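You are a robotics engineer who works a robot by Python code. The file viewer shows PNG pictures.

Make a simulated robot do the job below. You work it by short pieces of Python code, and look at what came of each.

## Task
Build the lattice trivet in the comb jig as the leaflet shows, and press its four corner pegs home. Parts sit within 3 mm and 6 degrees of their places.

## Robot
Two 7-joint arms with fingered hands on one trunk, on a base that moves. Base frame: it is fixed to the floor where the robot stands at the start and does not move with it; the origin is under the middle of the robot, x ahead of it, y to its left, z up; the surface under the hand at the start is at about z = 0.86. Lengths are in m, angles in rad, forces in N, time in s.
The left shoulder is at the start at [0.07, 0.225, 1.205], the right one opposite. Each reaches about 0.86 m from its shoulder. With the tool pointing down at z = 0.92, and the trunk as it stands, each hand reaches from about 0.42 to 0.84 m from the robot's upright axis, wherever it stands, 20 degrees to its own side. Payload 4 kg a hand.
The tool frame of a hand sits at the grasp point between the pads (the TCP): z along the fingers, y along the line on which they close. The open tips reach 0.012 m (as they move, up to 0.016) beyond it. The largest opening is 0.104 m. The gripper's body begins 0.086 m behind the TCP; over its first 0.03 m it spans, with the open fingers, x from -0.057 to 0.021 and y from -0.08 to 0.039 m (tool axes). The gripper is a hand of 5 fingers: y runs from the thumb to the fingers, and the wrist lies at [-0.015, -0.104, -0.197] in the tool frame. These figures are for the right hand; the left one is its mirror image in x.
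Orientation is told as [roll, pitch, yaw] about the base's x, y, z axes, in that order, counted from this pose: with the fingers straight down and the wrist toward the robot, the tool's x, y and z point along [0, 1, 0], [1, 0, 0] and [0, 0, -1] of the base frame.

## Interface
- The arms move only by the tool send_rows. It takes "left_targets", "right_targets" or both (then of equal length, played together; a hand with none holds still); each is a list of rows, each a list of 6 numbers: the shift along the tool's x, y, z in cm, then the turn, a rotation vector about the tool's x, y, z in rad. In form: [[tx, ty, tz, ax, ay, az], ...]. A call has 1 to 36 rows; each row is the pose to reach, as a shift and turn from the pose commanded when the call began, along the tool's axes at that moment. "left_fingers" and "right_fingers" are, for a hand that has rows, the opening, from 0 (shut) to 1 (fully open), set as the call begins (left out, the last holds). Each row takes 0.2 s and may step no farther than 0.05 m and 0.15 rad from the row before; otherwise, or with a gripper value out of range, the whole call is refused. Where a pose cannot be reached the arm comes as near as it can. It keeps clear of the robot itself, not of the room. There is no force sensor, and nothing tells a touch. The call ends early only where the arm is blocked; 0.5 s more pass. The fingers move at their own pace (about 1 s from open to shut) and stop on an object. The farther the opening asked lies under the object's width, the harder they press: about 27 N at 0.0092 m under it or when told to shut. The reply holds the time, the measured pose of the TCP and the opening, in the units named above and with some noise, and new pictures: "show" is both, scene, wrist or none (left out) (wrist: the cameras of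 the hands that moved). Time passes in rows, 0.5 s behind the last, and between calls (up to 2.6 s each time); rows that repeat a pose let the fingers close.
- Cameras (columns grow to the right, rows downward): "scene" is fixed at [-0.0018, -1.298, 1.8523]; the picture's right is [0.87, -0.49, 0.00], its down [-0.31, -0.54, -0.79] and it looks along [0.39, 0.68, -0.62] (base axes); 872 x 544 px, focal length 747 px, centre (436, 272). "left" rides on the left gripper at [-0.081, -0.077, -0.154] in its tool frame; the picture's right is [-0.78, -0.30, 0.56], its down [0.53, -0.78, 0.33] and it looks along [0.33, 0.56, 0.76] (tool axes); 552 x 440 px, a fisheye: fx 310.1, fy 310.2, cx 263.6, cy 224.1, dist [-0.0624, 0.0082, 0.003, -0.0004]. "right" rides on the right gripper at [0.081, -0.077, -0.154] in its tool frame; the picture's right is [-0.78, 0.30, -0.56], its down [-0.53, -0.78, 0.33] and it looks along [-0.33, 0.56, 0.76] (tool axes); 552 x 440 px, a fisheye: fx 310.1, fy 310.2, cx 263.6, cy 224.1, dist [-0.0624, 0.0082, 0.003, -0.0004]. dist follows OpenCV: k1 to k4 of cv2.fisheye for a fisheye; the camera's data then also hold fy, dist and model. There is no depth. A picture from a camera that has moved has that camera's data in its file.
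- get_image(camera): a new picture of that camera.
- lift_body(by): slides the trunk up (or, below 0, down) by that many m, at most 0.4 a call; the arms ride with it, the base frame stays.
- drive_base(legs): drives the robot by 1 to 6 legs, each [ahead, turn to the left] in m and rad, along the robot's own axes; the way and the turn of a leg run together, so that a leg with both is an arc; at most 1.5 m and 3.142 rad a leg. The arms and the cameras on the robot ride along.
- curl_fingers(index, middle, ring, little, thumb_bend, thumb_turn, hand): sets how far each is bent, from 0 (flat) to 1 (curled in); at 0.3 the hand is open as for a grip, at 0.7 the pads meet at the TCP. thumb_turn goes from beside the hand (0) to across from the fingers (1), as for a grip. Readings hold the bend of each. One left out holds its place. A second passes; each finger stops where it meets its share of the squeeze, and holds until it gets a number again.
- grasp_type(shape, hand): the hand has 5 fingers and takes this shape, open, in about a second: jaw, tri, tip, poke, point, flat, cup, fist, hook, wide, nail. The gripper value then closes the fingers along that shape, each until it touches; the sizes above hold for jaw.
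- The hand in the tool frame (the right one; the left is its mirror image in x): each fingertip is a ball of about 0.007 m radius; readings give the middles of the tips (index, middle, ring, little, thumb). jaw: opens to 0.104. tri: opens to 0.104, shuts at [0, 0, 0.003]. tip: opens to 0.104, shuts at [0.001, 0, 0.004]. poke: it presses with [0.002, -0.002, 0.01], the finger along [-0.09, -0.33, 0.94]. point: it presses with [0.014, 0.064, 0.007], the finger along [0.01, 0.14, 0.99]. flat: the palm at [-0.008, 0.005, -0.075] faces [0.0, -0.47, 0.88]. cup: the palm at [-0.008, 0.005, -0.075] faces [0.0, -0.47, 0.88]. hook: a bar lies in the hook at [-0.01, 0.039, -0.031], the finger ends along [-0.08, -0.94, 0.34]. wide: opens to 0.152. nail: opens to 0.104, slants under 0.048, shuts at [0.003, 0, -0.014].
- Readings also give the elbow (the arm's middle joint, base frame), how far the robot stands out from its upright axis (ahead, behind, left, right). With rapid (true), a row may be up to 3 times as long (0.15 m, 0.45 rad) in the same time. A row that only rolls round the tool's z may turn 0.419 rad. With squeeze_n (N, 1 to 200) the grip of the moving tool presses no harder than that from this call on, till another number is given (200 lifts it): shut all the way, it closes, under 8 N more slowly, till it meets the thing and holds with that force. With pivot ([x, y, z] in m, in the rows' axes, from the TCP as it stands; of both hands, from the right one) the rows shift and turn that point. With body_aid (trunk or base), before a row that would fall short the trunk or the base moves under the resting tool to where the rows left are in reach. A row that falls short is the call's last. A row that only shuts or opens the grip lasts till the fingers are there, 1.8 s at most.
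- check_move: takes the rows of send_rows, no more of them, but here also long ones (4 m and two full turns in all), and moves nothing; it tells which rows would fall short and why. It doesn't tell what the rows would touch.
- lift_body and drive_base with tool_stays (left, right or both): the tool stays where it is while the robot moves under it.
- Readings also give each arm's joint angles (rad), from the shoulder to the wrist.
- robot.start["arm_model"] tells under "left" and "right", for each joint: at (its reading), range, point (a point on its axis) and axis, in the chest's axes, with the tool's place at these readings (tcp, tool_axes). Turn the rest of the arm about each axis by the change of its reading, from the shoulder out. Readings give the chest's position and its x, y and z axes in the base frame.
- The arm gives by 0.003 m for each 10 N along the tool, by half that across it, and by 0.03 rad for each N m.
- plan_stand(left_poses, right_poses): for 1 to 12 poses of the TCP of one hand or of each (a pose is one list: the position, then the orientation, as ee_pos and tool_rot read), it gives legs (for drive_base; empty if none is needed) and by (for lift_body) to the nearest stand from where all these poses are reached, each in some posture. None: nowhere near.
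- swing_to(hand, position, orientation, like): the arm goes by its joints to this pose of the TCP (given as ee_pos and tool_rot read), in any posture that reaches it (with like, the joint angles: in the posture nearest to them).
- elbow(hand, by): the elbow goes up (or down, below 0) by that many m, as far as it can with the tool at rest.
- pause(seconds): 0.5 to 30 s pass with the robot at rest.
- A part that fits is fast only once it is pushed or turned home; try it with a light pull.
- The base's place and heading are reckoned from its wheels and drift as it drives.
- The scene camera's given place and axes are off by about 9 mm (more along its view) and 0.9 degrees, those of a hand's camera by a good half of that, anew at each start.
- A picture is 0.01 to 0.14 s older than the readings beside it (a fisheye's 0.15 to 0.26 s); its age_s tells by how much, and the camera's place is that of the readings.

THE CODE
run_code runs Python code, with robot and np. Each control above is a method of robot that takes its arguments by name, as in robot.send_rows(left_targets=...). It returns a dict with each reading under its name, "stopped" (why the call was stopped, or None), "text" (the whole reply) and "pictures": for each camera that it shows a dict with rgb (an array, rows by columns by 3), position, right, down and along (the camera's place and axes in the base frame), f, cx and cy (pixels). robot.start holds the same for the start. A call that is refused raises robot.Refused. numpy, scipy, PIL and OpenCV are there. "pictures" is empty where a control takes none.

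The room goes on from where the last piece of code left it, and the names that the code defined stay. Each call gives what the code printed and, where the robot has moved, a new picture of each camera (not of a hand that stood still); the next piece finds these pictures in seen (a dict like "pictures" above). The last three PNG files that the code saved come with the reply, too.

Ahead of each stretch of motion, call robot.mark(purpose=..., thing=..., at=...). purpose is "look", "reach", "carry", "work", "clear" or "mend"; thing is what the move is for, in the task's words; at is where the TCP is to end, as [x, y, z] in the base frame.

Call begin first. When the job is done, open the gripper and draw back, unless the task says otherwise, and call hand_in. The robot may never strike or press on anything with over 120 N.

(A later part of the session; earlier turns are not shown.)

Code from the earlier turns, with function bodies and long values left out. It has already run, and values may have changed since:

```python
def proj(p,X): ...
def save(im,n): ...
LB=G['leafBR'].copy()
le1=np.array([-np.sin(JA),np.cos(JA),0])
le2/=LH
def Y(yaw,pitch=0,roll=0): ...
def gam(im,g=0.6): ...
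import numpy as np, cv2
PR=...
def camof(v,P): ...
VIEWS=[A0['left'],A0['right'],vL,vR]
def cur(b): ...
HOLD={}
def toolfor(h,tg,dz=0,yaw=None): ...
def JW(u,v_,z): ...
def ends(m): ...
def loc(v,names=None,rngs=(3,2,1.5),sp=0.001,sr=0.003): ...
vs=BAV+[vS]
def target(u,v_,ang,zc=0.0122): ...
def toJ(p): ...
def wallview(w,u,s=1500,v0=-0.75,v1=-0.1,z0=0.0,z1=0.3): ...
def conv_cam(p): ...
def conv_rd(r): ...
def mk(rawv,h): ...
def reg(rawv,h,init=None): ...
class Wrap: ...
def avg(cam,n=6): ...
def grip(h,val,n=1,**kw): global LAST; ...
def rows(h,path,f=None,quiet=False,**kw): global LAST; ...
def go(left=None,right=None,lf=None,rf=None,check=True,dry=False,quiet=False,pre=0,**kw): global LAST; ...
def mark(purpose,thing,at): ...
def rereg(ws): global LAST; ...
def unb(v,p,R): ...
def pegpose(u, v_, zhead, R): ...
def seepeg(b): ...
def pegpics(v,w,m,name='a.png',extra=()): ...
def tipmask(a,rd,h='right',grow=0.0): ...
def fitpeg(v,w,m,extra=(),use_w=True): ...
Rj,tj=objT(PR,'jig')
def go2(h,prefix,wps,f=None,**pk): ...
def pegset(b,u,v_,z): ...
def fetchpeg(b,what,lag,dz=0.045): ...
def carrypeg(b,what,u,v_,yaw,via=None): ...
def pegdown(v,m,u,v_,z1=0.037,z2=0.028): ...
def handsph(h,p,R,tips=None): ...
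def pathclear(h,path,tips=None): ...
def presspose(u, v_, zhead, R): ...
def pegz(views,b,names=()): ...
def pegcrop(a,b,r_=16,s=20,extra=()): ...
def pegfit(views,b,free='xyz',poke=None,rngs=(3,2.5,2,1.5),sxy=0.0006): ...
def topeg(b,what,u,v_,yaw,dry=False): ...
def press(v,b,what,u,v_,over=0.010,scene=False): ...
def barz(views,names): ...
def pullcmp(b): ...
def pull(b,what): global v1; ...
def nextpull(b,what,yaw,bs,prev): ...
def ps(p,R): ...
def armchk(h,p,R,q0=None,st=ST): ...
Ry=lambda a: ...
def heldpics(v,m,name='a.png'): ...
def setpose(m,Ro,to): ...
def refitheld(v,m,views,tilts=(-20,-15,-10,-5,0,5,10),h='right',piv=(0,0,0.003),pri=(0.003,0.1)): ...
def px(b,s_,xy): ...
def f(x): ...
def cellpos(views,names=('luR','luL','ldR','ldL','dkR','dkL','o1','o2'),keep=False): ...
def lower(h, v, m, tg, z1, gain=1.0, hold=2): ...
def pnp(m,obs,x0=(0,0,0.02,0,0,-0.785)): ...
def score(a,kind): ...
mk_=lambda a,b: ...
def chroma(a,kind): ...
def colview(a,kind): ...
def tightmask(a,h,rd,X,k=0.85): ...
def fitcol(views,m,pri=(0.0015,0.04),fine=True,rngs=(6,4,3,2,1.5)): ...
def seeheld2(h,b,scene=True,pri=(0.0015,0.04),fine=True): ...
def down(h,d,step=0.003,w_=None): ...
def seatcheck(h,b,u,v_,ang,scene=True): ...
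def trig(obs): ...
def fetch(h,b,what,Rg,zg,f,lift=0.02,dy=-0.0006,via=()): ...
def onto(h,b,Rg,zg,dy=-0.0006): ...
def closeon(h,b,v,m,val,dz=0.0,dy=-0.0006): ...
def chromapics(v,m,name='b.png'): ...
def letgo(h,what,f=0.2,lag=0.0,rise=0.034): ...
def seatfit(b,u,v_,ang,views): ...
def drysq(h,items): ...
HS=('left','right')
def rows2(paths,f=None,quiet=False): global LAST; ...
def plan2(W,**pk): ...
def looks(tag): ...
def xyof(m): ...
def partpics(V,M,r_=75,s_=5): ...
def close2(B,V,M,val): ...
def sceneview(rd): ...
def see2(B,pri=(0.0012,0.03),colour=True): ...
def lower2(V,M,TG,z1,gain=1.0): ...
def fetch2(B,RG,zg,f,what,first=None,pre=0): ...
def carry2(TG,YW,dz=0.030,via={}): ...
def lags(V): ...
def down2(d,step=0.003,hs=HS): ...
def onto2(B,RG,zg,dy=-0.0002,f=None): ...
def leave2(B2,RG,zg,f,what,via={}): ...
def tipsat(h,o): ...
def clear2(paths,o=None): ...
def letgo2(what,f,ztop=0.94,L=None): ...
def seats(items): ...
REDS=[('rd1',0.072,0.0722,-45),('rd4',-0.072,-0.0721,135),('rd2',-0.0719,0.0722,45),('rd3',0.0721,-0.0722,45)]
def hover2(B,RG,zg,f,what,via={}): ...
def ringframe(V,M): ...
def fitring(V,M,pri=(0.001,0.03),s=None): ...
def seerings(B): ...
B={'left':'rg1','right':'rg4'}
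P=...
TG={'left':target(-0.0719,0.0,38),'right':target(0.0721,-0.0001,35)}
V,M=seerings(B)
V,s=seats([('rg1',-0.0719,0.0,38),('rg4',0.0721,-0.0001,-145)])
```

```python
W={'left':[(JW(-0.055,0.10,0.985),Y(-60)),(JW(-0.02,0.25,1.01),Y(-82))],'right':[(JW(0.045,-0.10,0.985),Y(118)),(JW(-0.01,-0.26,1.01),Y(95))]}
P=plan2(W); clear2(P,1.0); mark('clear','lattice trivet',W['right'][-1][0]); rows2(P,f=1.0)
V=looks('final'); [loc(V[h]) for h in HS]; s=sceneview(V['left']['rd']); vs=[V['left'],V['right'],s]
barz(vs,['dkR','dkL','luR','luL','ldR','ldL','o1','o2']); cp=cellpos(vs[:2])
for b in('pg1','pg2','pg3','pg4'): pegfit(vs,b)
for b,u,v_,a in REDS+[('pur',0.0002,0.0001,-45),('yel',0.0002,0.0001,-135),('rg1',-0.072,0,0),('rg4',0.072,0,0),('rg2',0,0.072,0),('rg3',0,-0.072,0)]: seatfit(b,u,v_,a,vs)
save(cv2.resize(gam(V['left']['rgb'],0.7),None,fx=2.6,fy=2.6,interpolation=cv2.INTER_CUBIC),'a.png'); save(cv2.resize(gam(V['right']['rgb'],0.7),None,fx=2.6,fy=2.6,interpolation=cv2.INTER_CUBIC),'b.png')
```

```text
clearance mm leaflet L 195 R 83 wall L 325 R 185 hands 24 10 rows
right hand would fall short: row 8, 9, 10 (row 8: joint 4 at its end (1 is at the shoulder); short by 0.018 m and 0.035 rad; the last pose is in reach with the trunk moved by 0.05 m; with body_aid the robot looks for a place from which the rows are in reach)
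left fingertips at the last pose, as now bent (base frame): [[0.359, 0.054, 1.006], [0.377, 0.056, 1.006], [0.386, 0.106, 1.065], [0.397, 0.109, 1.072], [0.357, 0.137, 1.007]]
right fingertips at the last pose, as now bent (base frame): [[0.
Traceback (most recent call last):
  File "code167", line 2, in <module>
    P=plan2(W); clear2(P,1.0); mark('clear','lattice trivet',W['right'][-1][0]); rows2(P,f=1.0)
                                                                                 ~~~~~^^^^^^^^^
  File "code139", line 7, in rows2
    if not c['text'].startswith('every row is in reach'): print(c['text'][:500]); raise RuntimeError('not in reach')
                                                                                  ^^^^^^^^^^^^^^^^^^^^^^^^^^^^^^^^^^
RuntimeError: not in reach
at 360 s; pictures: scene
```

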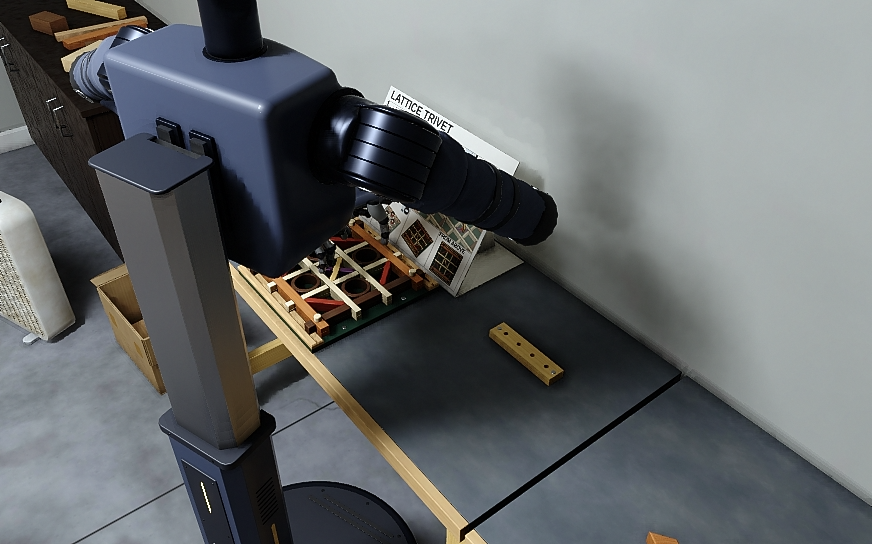

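```python
W={'left':[(JW(-0.068,0.09,0.985),Y(-48)),(JW(-0.02,0.25,1.01),Y(-80))],'right':[(JW(0.066,-0.09,0.98),Y(130)),(JW(0.055,-0.28,1.0),Y(108))]}
P=plan2(W); clear2(P,1.0); clear2({h:P[h][1:] for h in P},1.0); mark('clear','lattice trivet',W['right'][-1][0]); rows2(P,f=0.95)
V=looks('final'); [loc(V[h]) for h in HS]; s=sceneview(V['left']['rd']); vs=[V['left'],V['right'],s]
barz(vs,['dkR','dkL','luR','luL','ldR','ldL','o1','o2']); cp=cellpos(vs[:2])
for b in('pg1','pg2','pg3','pg4'): pegfit(vs,b)
for b,u,v_,a in REDS+[('pur',0.0002,0.0001,-45),('yel',0.0002,0.0001,-135),('rg1',-0.072,0,0),('rg4',0.072,0,0),('rg2',0,0.072,0),('rg3',0,-0.072,0)]: seatfit(b,u,v_,a,vs)
save(cv2.resize(gam(V['left']['rgb'],0.7),None,fx=2.6,fy=2.6,interpolation=cv2.INTER_CUBIC),'a.png'); save(cv2.resize(gam(V['right']['rgb'],0.7),None,fx=2.6,fy=2.6,interpolation=cv2.INTER_CUBIC),'b.png')
```

```text
clearance mm leaflet L 195 R 80 wall L 326 R 181 hands 25 10 rows
clearance mm leaflet L 201 R 89 wall L 326 R 183 hands 25 9 rows
left t=362.4 pos [0.3687 0.088  1.0102] rpy [ -0.1   0.1 -80.1] err mm [1.3 0.9 0.2] deg [ 0.05  0.07 -0.14] w 0.0957 q [ 1.29  1.31 -1.8   1.7   2.14 -1.11 -1.77] chest z 1.385
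right t=362.4 pos [ 0.5141 -0.4272  1.0001] rpy [1.000e-01 1.000e-01 1.078e+02] err mm [-0.9  0.2  0.1] deg [-0.07  0.04 -0.15] w 0.0976 q [ 0.64  1.32 -1.37  2.35  1.18 -0.65 -0.46] chest z 1.385
  tips [[-0.0091, 0.0563, 0.0035], [0.0091, 0.0561, 0.0044]] [-0.0007, -0.057, 0.0018]
  tips [[0.0084, 0.0542, 0.0045], [-0.0093, 0.0575, 0.0033]] [0.0004, -0.0574, 0.0024]
loc n=1431 med 0.24; true-cmd mm [ 1.1 -0.8 -0.8] deg [-0.15 -0.16 -0.  ]
loc n=1315 med 0.25; true-cmd mm [1.  0.3 0.4] deg [-0.03  0.06 -0.28]
dkR ends (u,v,z) mm [[-129.7, -111.2, 0.4], [130.3, -111.6, 0.5]]
dkL ends (u,v,z) mm [[-130.0, 111.4, 0.3], [130.0, 111.5, 0.3]]
luR ends (u,v,z) mm [[-130.1, -35.9, 0.4], [129.9, -36.6, 0.8]]
luL ends (u,v,z) mm [[-130.0, 36.3, 0.7], [130.0, 36.4, 0.4]]
ldR ends (u,v,z) mm [[-36.0, -130.0, 1.4], [-36.0, 130.0, 1.2]]
ldL ends (u,v,z) mm [[36.0, -130.0, 1.4], [36.0, 130.0, 0.9]]
o1 ends (u,v,z) mm [[-111.0, -130.0, 0.8], [-111.0, 130.0, 1.2]]
o2 ends (u,v,z) mm [[111.0, -130.0, 1.1], [111.0, 130.0, 0.7]]
luR v -36.23 slope deg -0.04 n 169 | luL v 36.31 slope deg 0.03 n 154 | ldR u -35.95 slope deg 0.02 n 203 | ldL u 36.20 slope deg -0.03 n 170 | dkR v -111.38 slope deg -0.13 n 206 | dkL v 111.37 slope deg -0.03 n 218 | o1 u -111.35 slope deg -0.10 n 200 | o2 u 111.23 slope deg -0.06 n 120 | 
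pg1 head (u,v,z) mm [ 110.6 -110.8   25.5] n 22 med 0.06
pg1@5.x=546.63(0.43) pg1@5.y=-252.14(0.53) pg1@5.z=36.48(0.49)
pg2 head (u,v,z) mm [110.6 111.3  24.6] n 71 med 0.21
pg2@4.x=515.94(0.23) pg2@4.y=-32.22(0.24) pg2@4.z=35.64(0.24)
pg3 head (u,v,z) mm [-111.7  111.5   24.4] n 61 med 0.41
pg3@5.x=295.72(0.25) pg3@5.y=-62.71(0.28) pg3@5.z=35.44(0.29)
pg4 head (u,v,z) mm [-110.6 -111.    25. ] n 66 med 0.25
pg4@4.x=327.62(0.24) pg4@4.y=-282.93(0.27) pg4@4.z=35.99(0.25)
n=29 med 0.23 rd1@6 in jig mm [72.08 72.17  0.64] rpy [-0.07, -0.3, -44.93]
n=66 med 0.20 rd4@6 in jig mm [-72.02 -72.03   1.15] rpy [0.02, -0.76, 134.95]
n=65 med 0.24 rd2@7 in jig mm [-72.02  72.12   0.87] rpy [-0.03, -0.01, 44.76]
n=38 med 0.20 rd3@7 in jig mm [ 72.02 -72.01   0.65] rpy [-0.31, -0.19, 44.79]
n=42 med 0.23 pur@9 in jig mm [-0.   -0.03  0.89] rpy [0.29, -0.14, -45.12]
n=48 med 0.34 yel@6 in jig mm [0.21 0.26 1.12] rpy [0.19, -0.4, -135.11]
n=199 med 0.23 rg1@4 in jig mm [-71.78   0.39   0.58] rpy [-0.01, 0.06, 0.0]
n=152 med 0.21 rg4@4 in jig mm [72.51 -0.19  0.49] rpy [0.19, 1.09, -0.0]
n=191 med 0.28 rg2@5 in jig mm [ 0.15 72.15  0.28] rpy [-0.54, 0.53, -0.0]
n=199 med 0.21 rg3@5 in jig mm [ 1.000e-02 -7.225e+01  3.400e-01] rpy [0.34, 0.12, -0.0]
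at 362 s; pictures: scene, right, left, a.png, b.png
```

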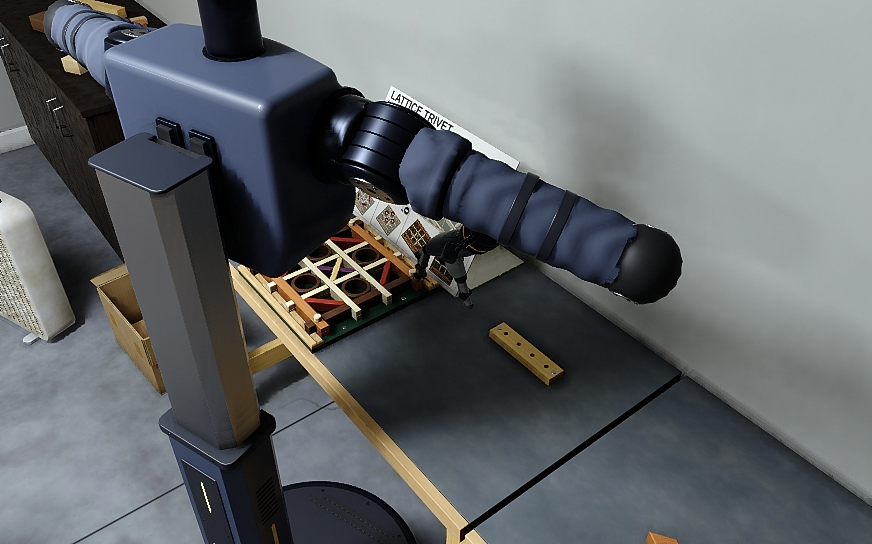

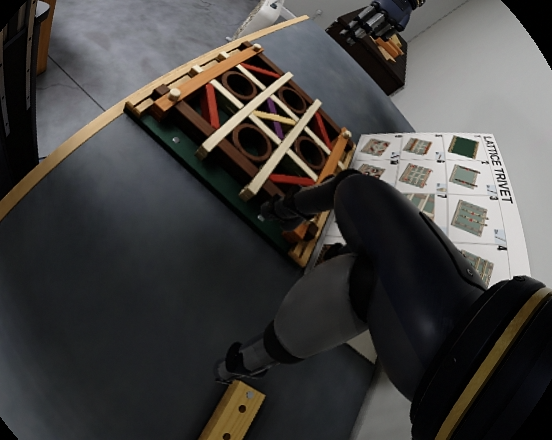

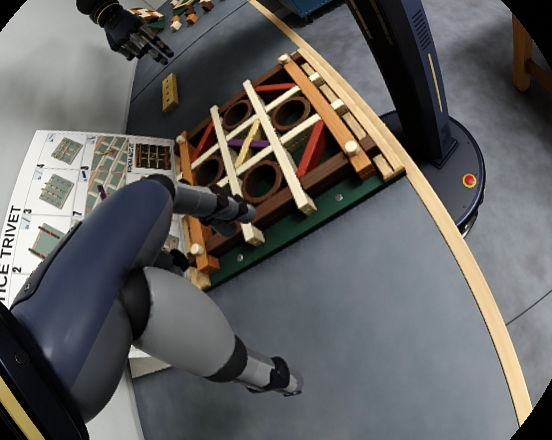

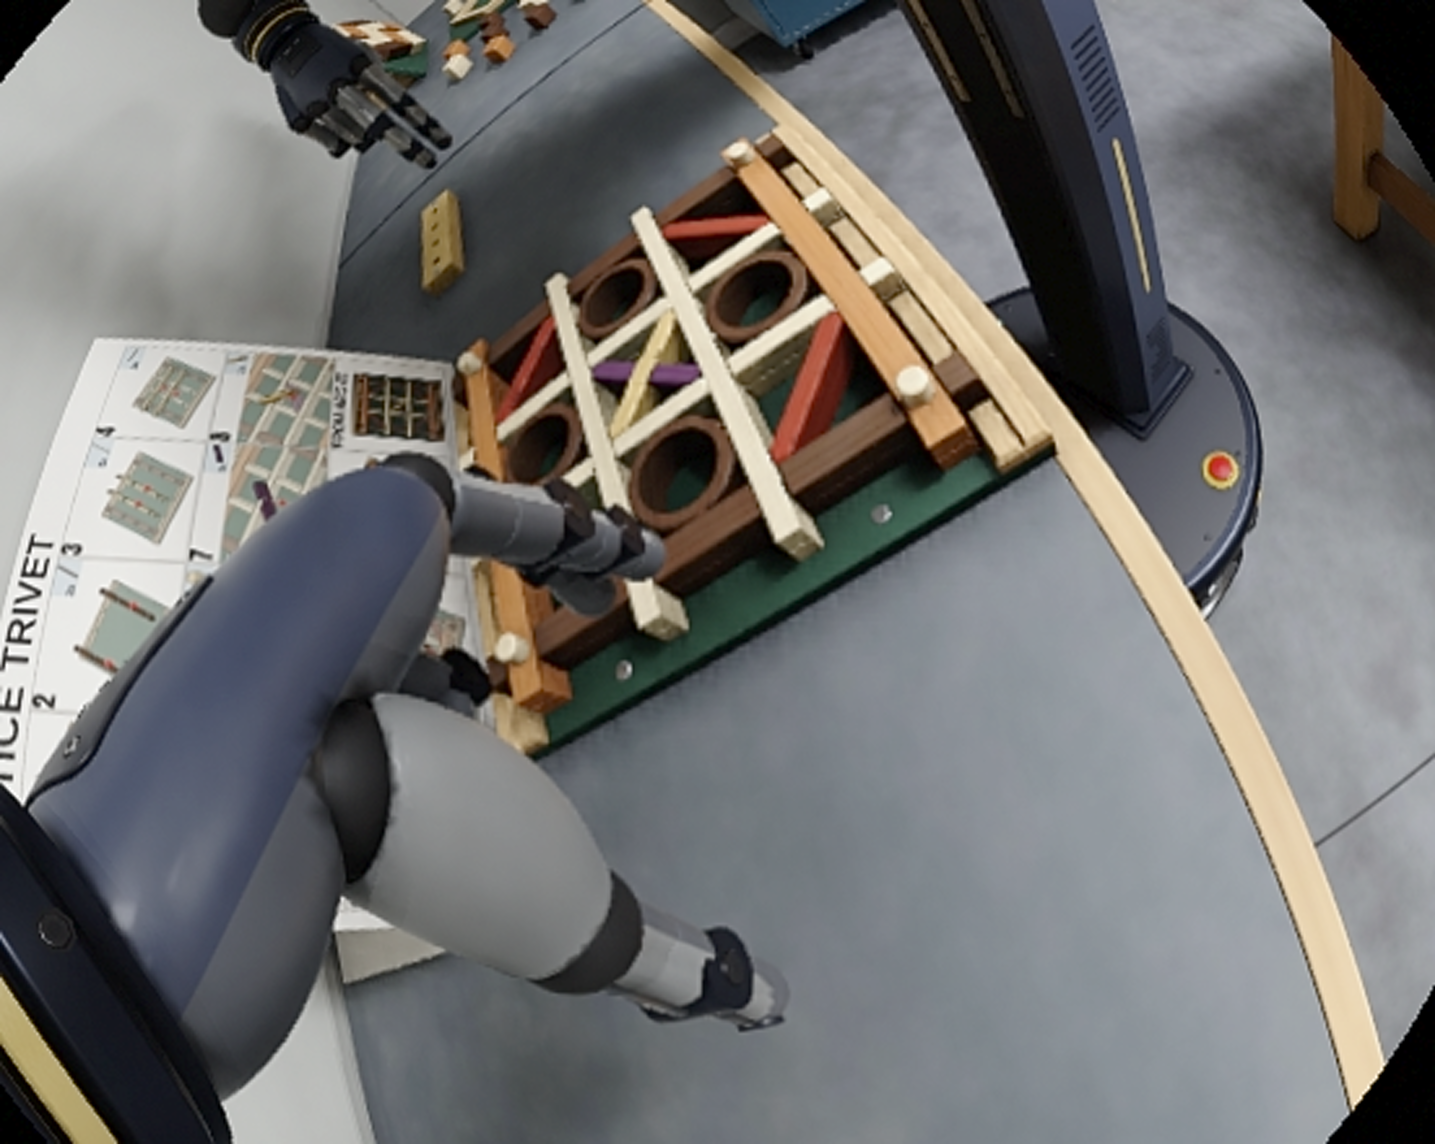

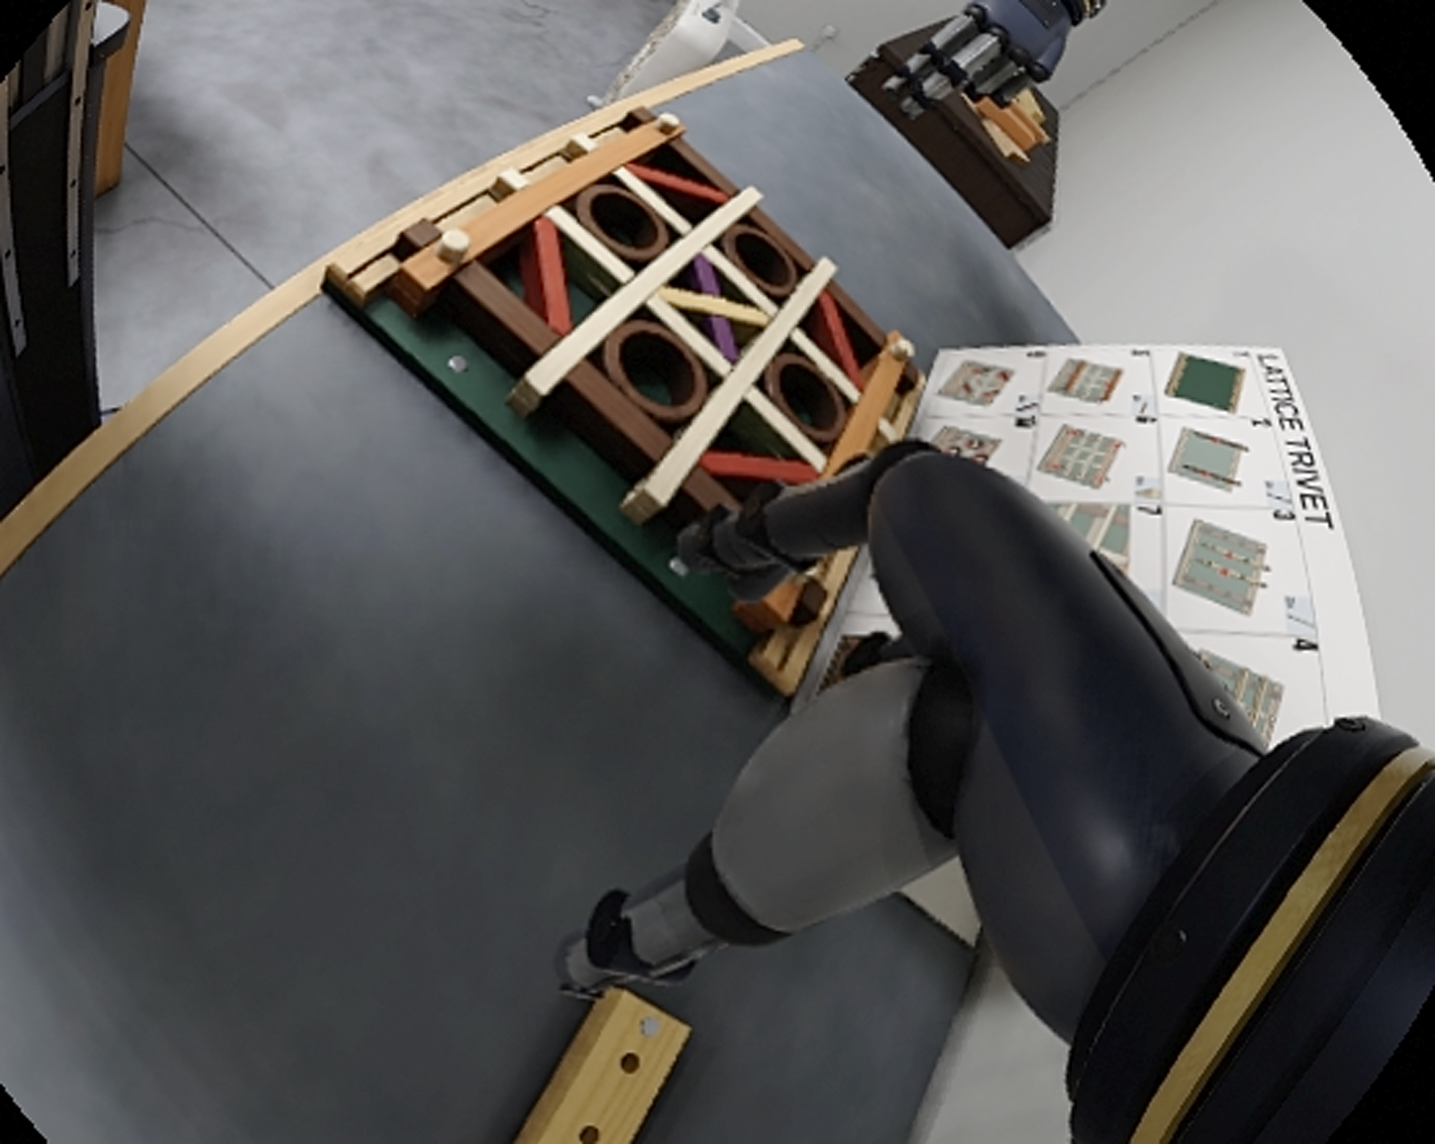

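```python
vv=[q for q in VIEWS if q.get('tag')=='held' and q.get('h')=='right' and abs(q['cmd'][0][0]-0.502)<0.004][0]
def rect(a,O,ex,ey,Wd,Ht,n):
    xs=np.linspace(0,Wd,int(Wd*n)); ys=np.linspace(0,Ht,int(Ht*n)); X=O+xs[None,:,None]*ex+ys[:,None,None]*ey
    u=proj(camof(a,PR),X.reshape(-1,3)).reshape(X.shape[:2]+(2,)).astype(np.float32); return cv2.remap(gam(a['rgb'],0.6),u[...,0],u[...,1],cv2.INTER_CUBIC)
print(np.round(Rj.T@le1,2),np.round(Rj.T@le2,2),toJ(LB))
sg=1 if (Rj.T@le1)[1]<0 else -1; O=LB+le1*(0.42 if sg>0 else 0)-sg*le1*0.215+le2*0.11
A=rect(vv,O,sg*le1,-le2,0.215,0.11,5500)
Bm=rect(V['right'],JW(0.15,0.15,0.895),-Rj[:,1],-Rj[:,0],0.3,0.3,2017)
save(np.concatenate([A[:600],Bm[:600]],1),'a.png')
```

```text
[-0.  1.  0.] [0.5  0.   0.87] [ 0.158 -0.186  0.862]
at 362 s; pictures: a.png
```

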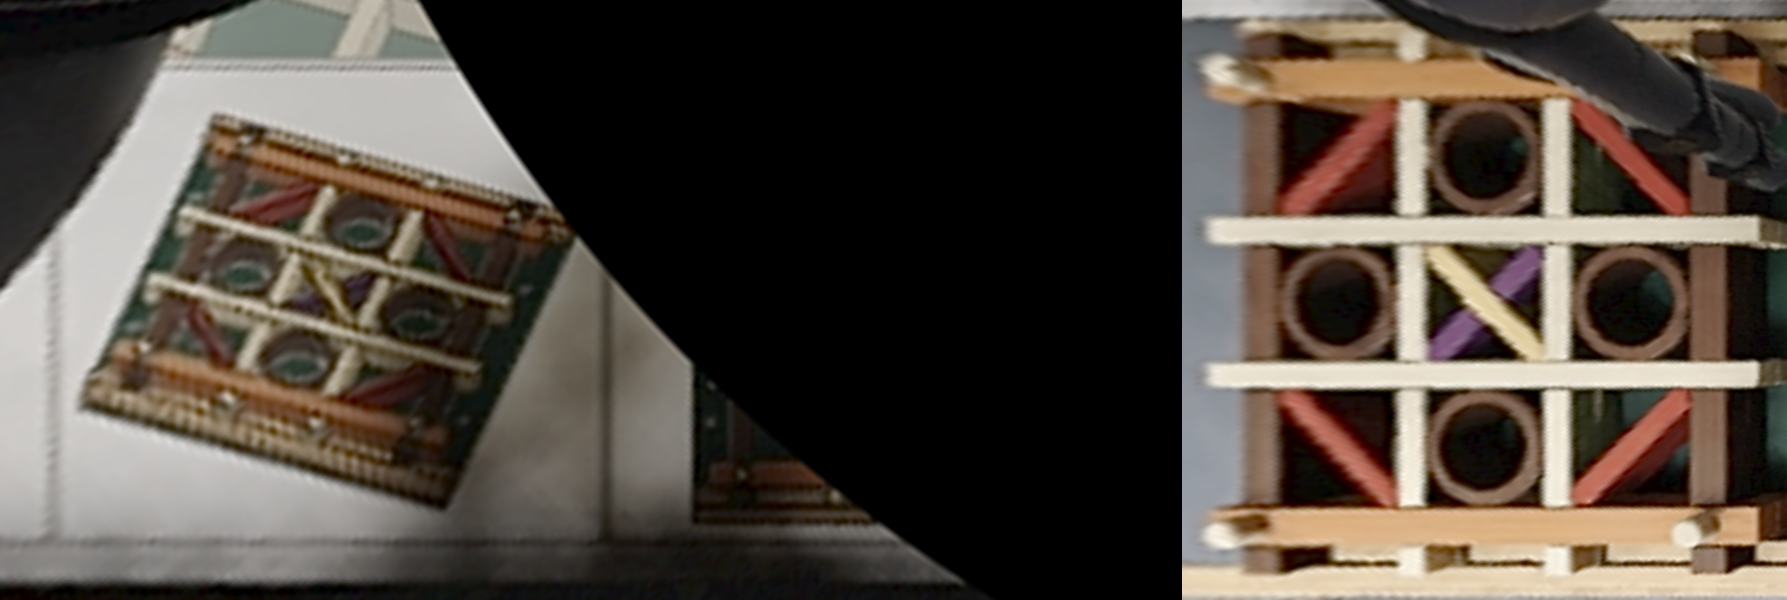

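Request:
hand_in()

```text
Handed in.
```

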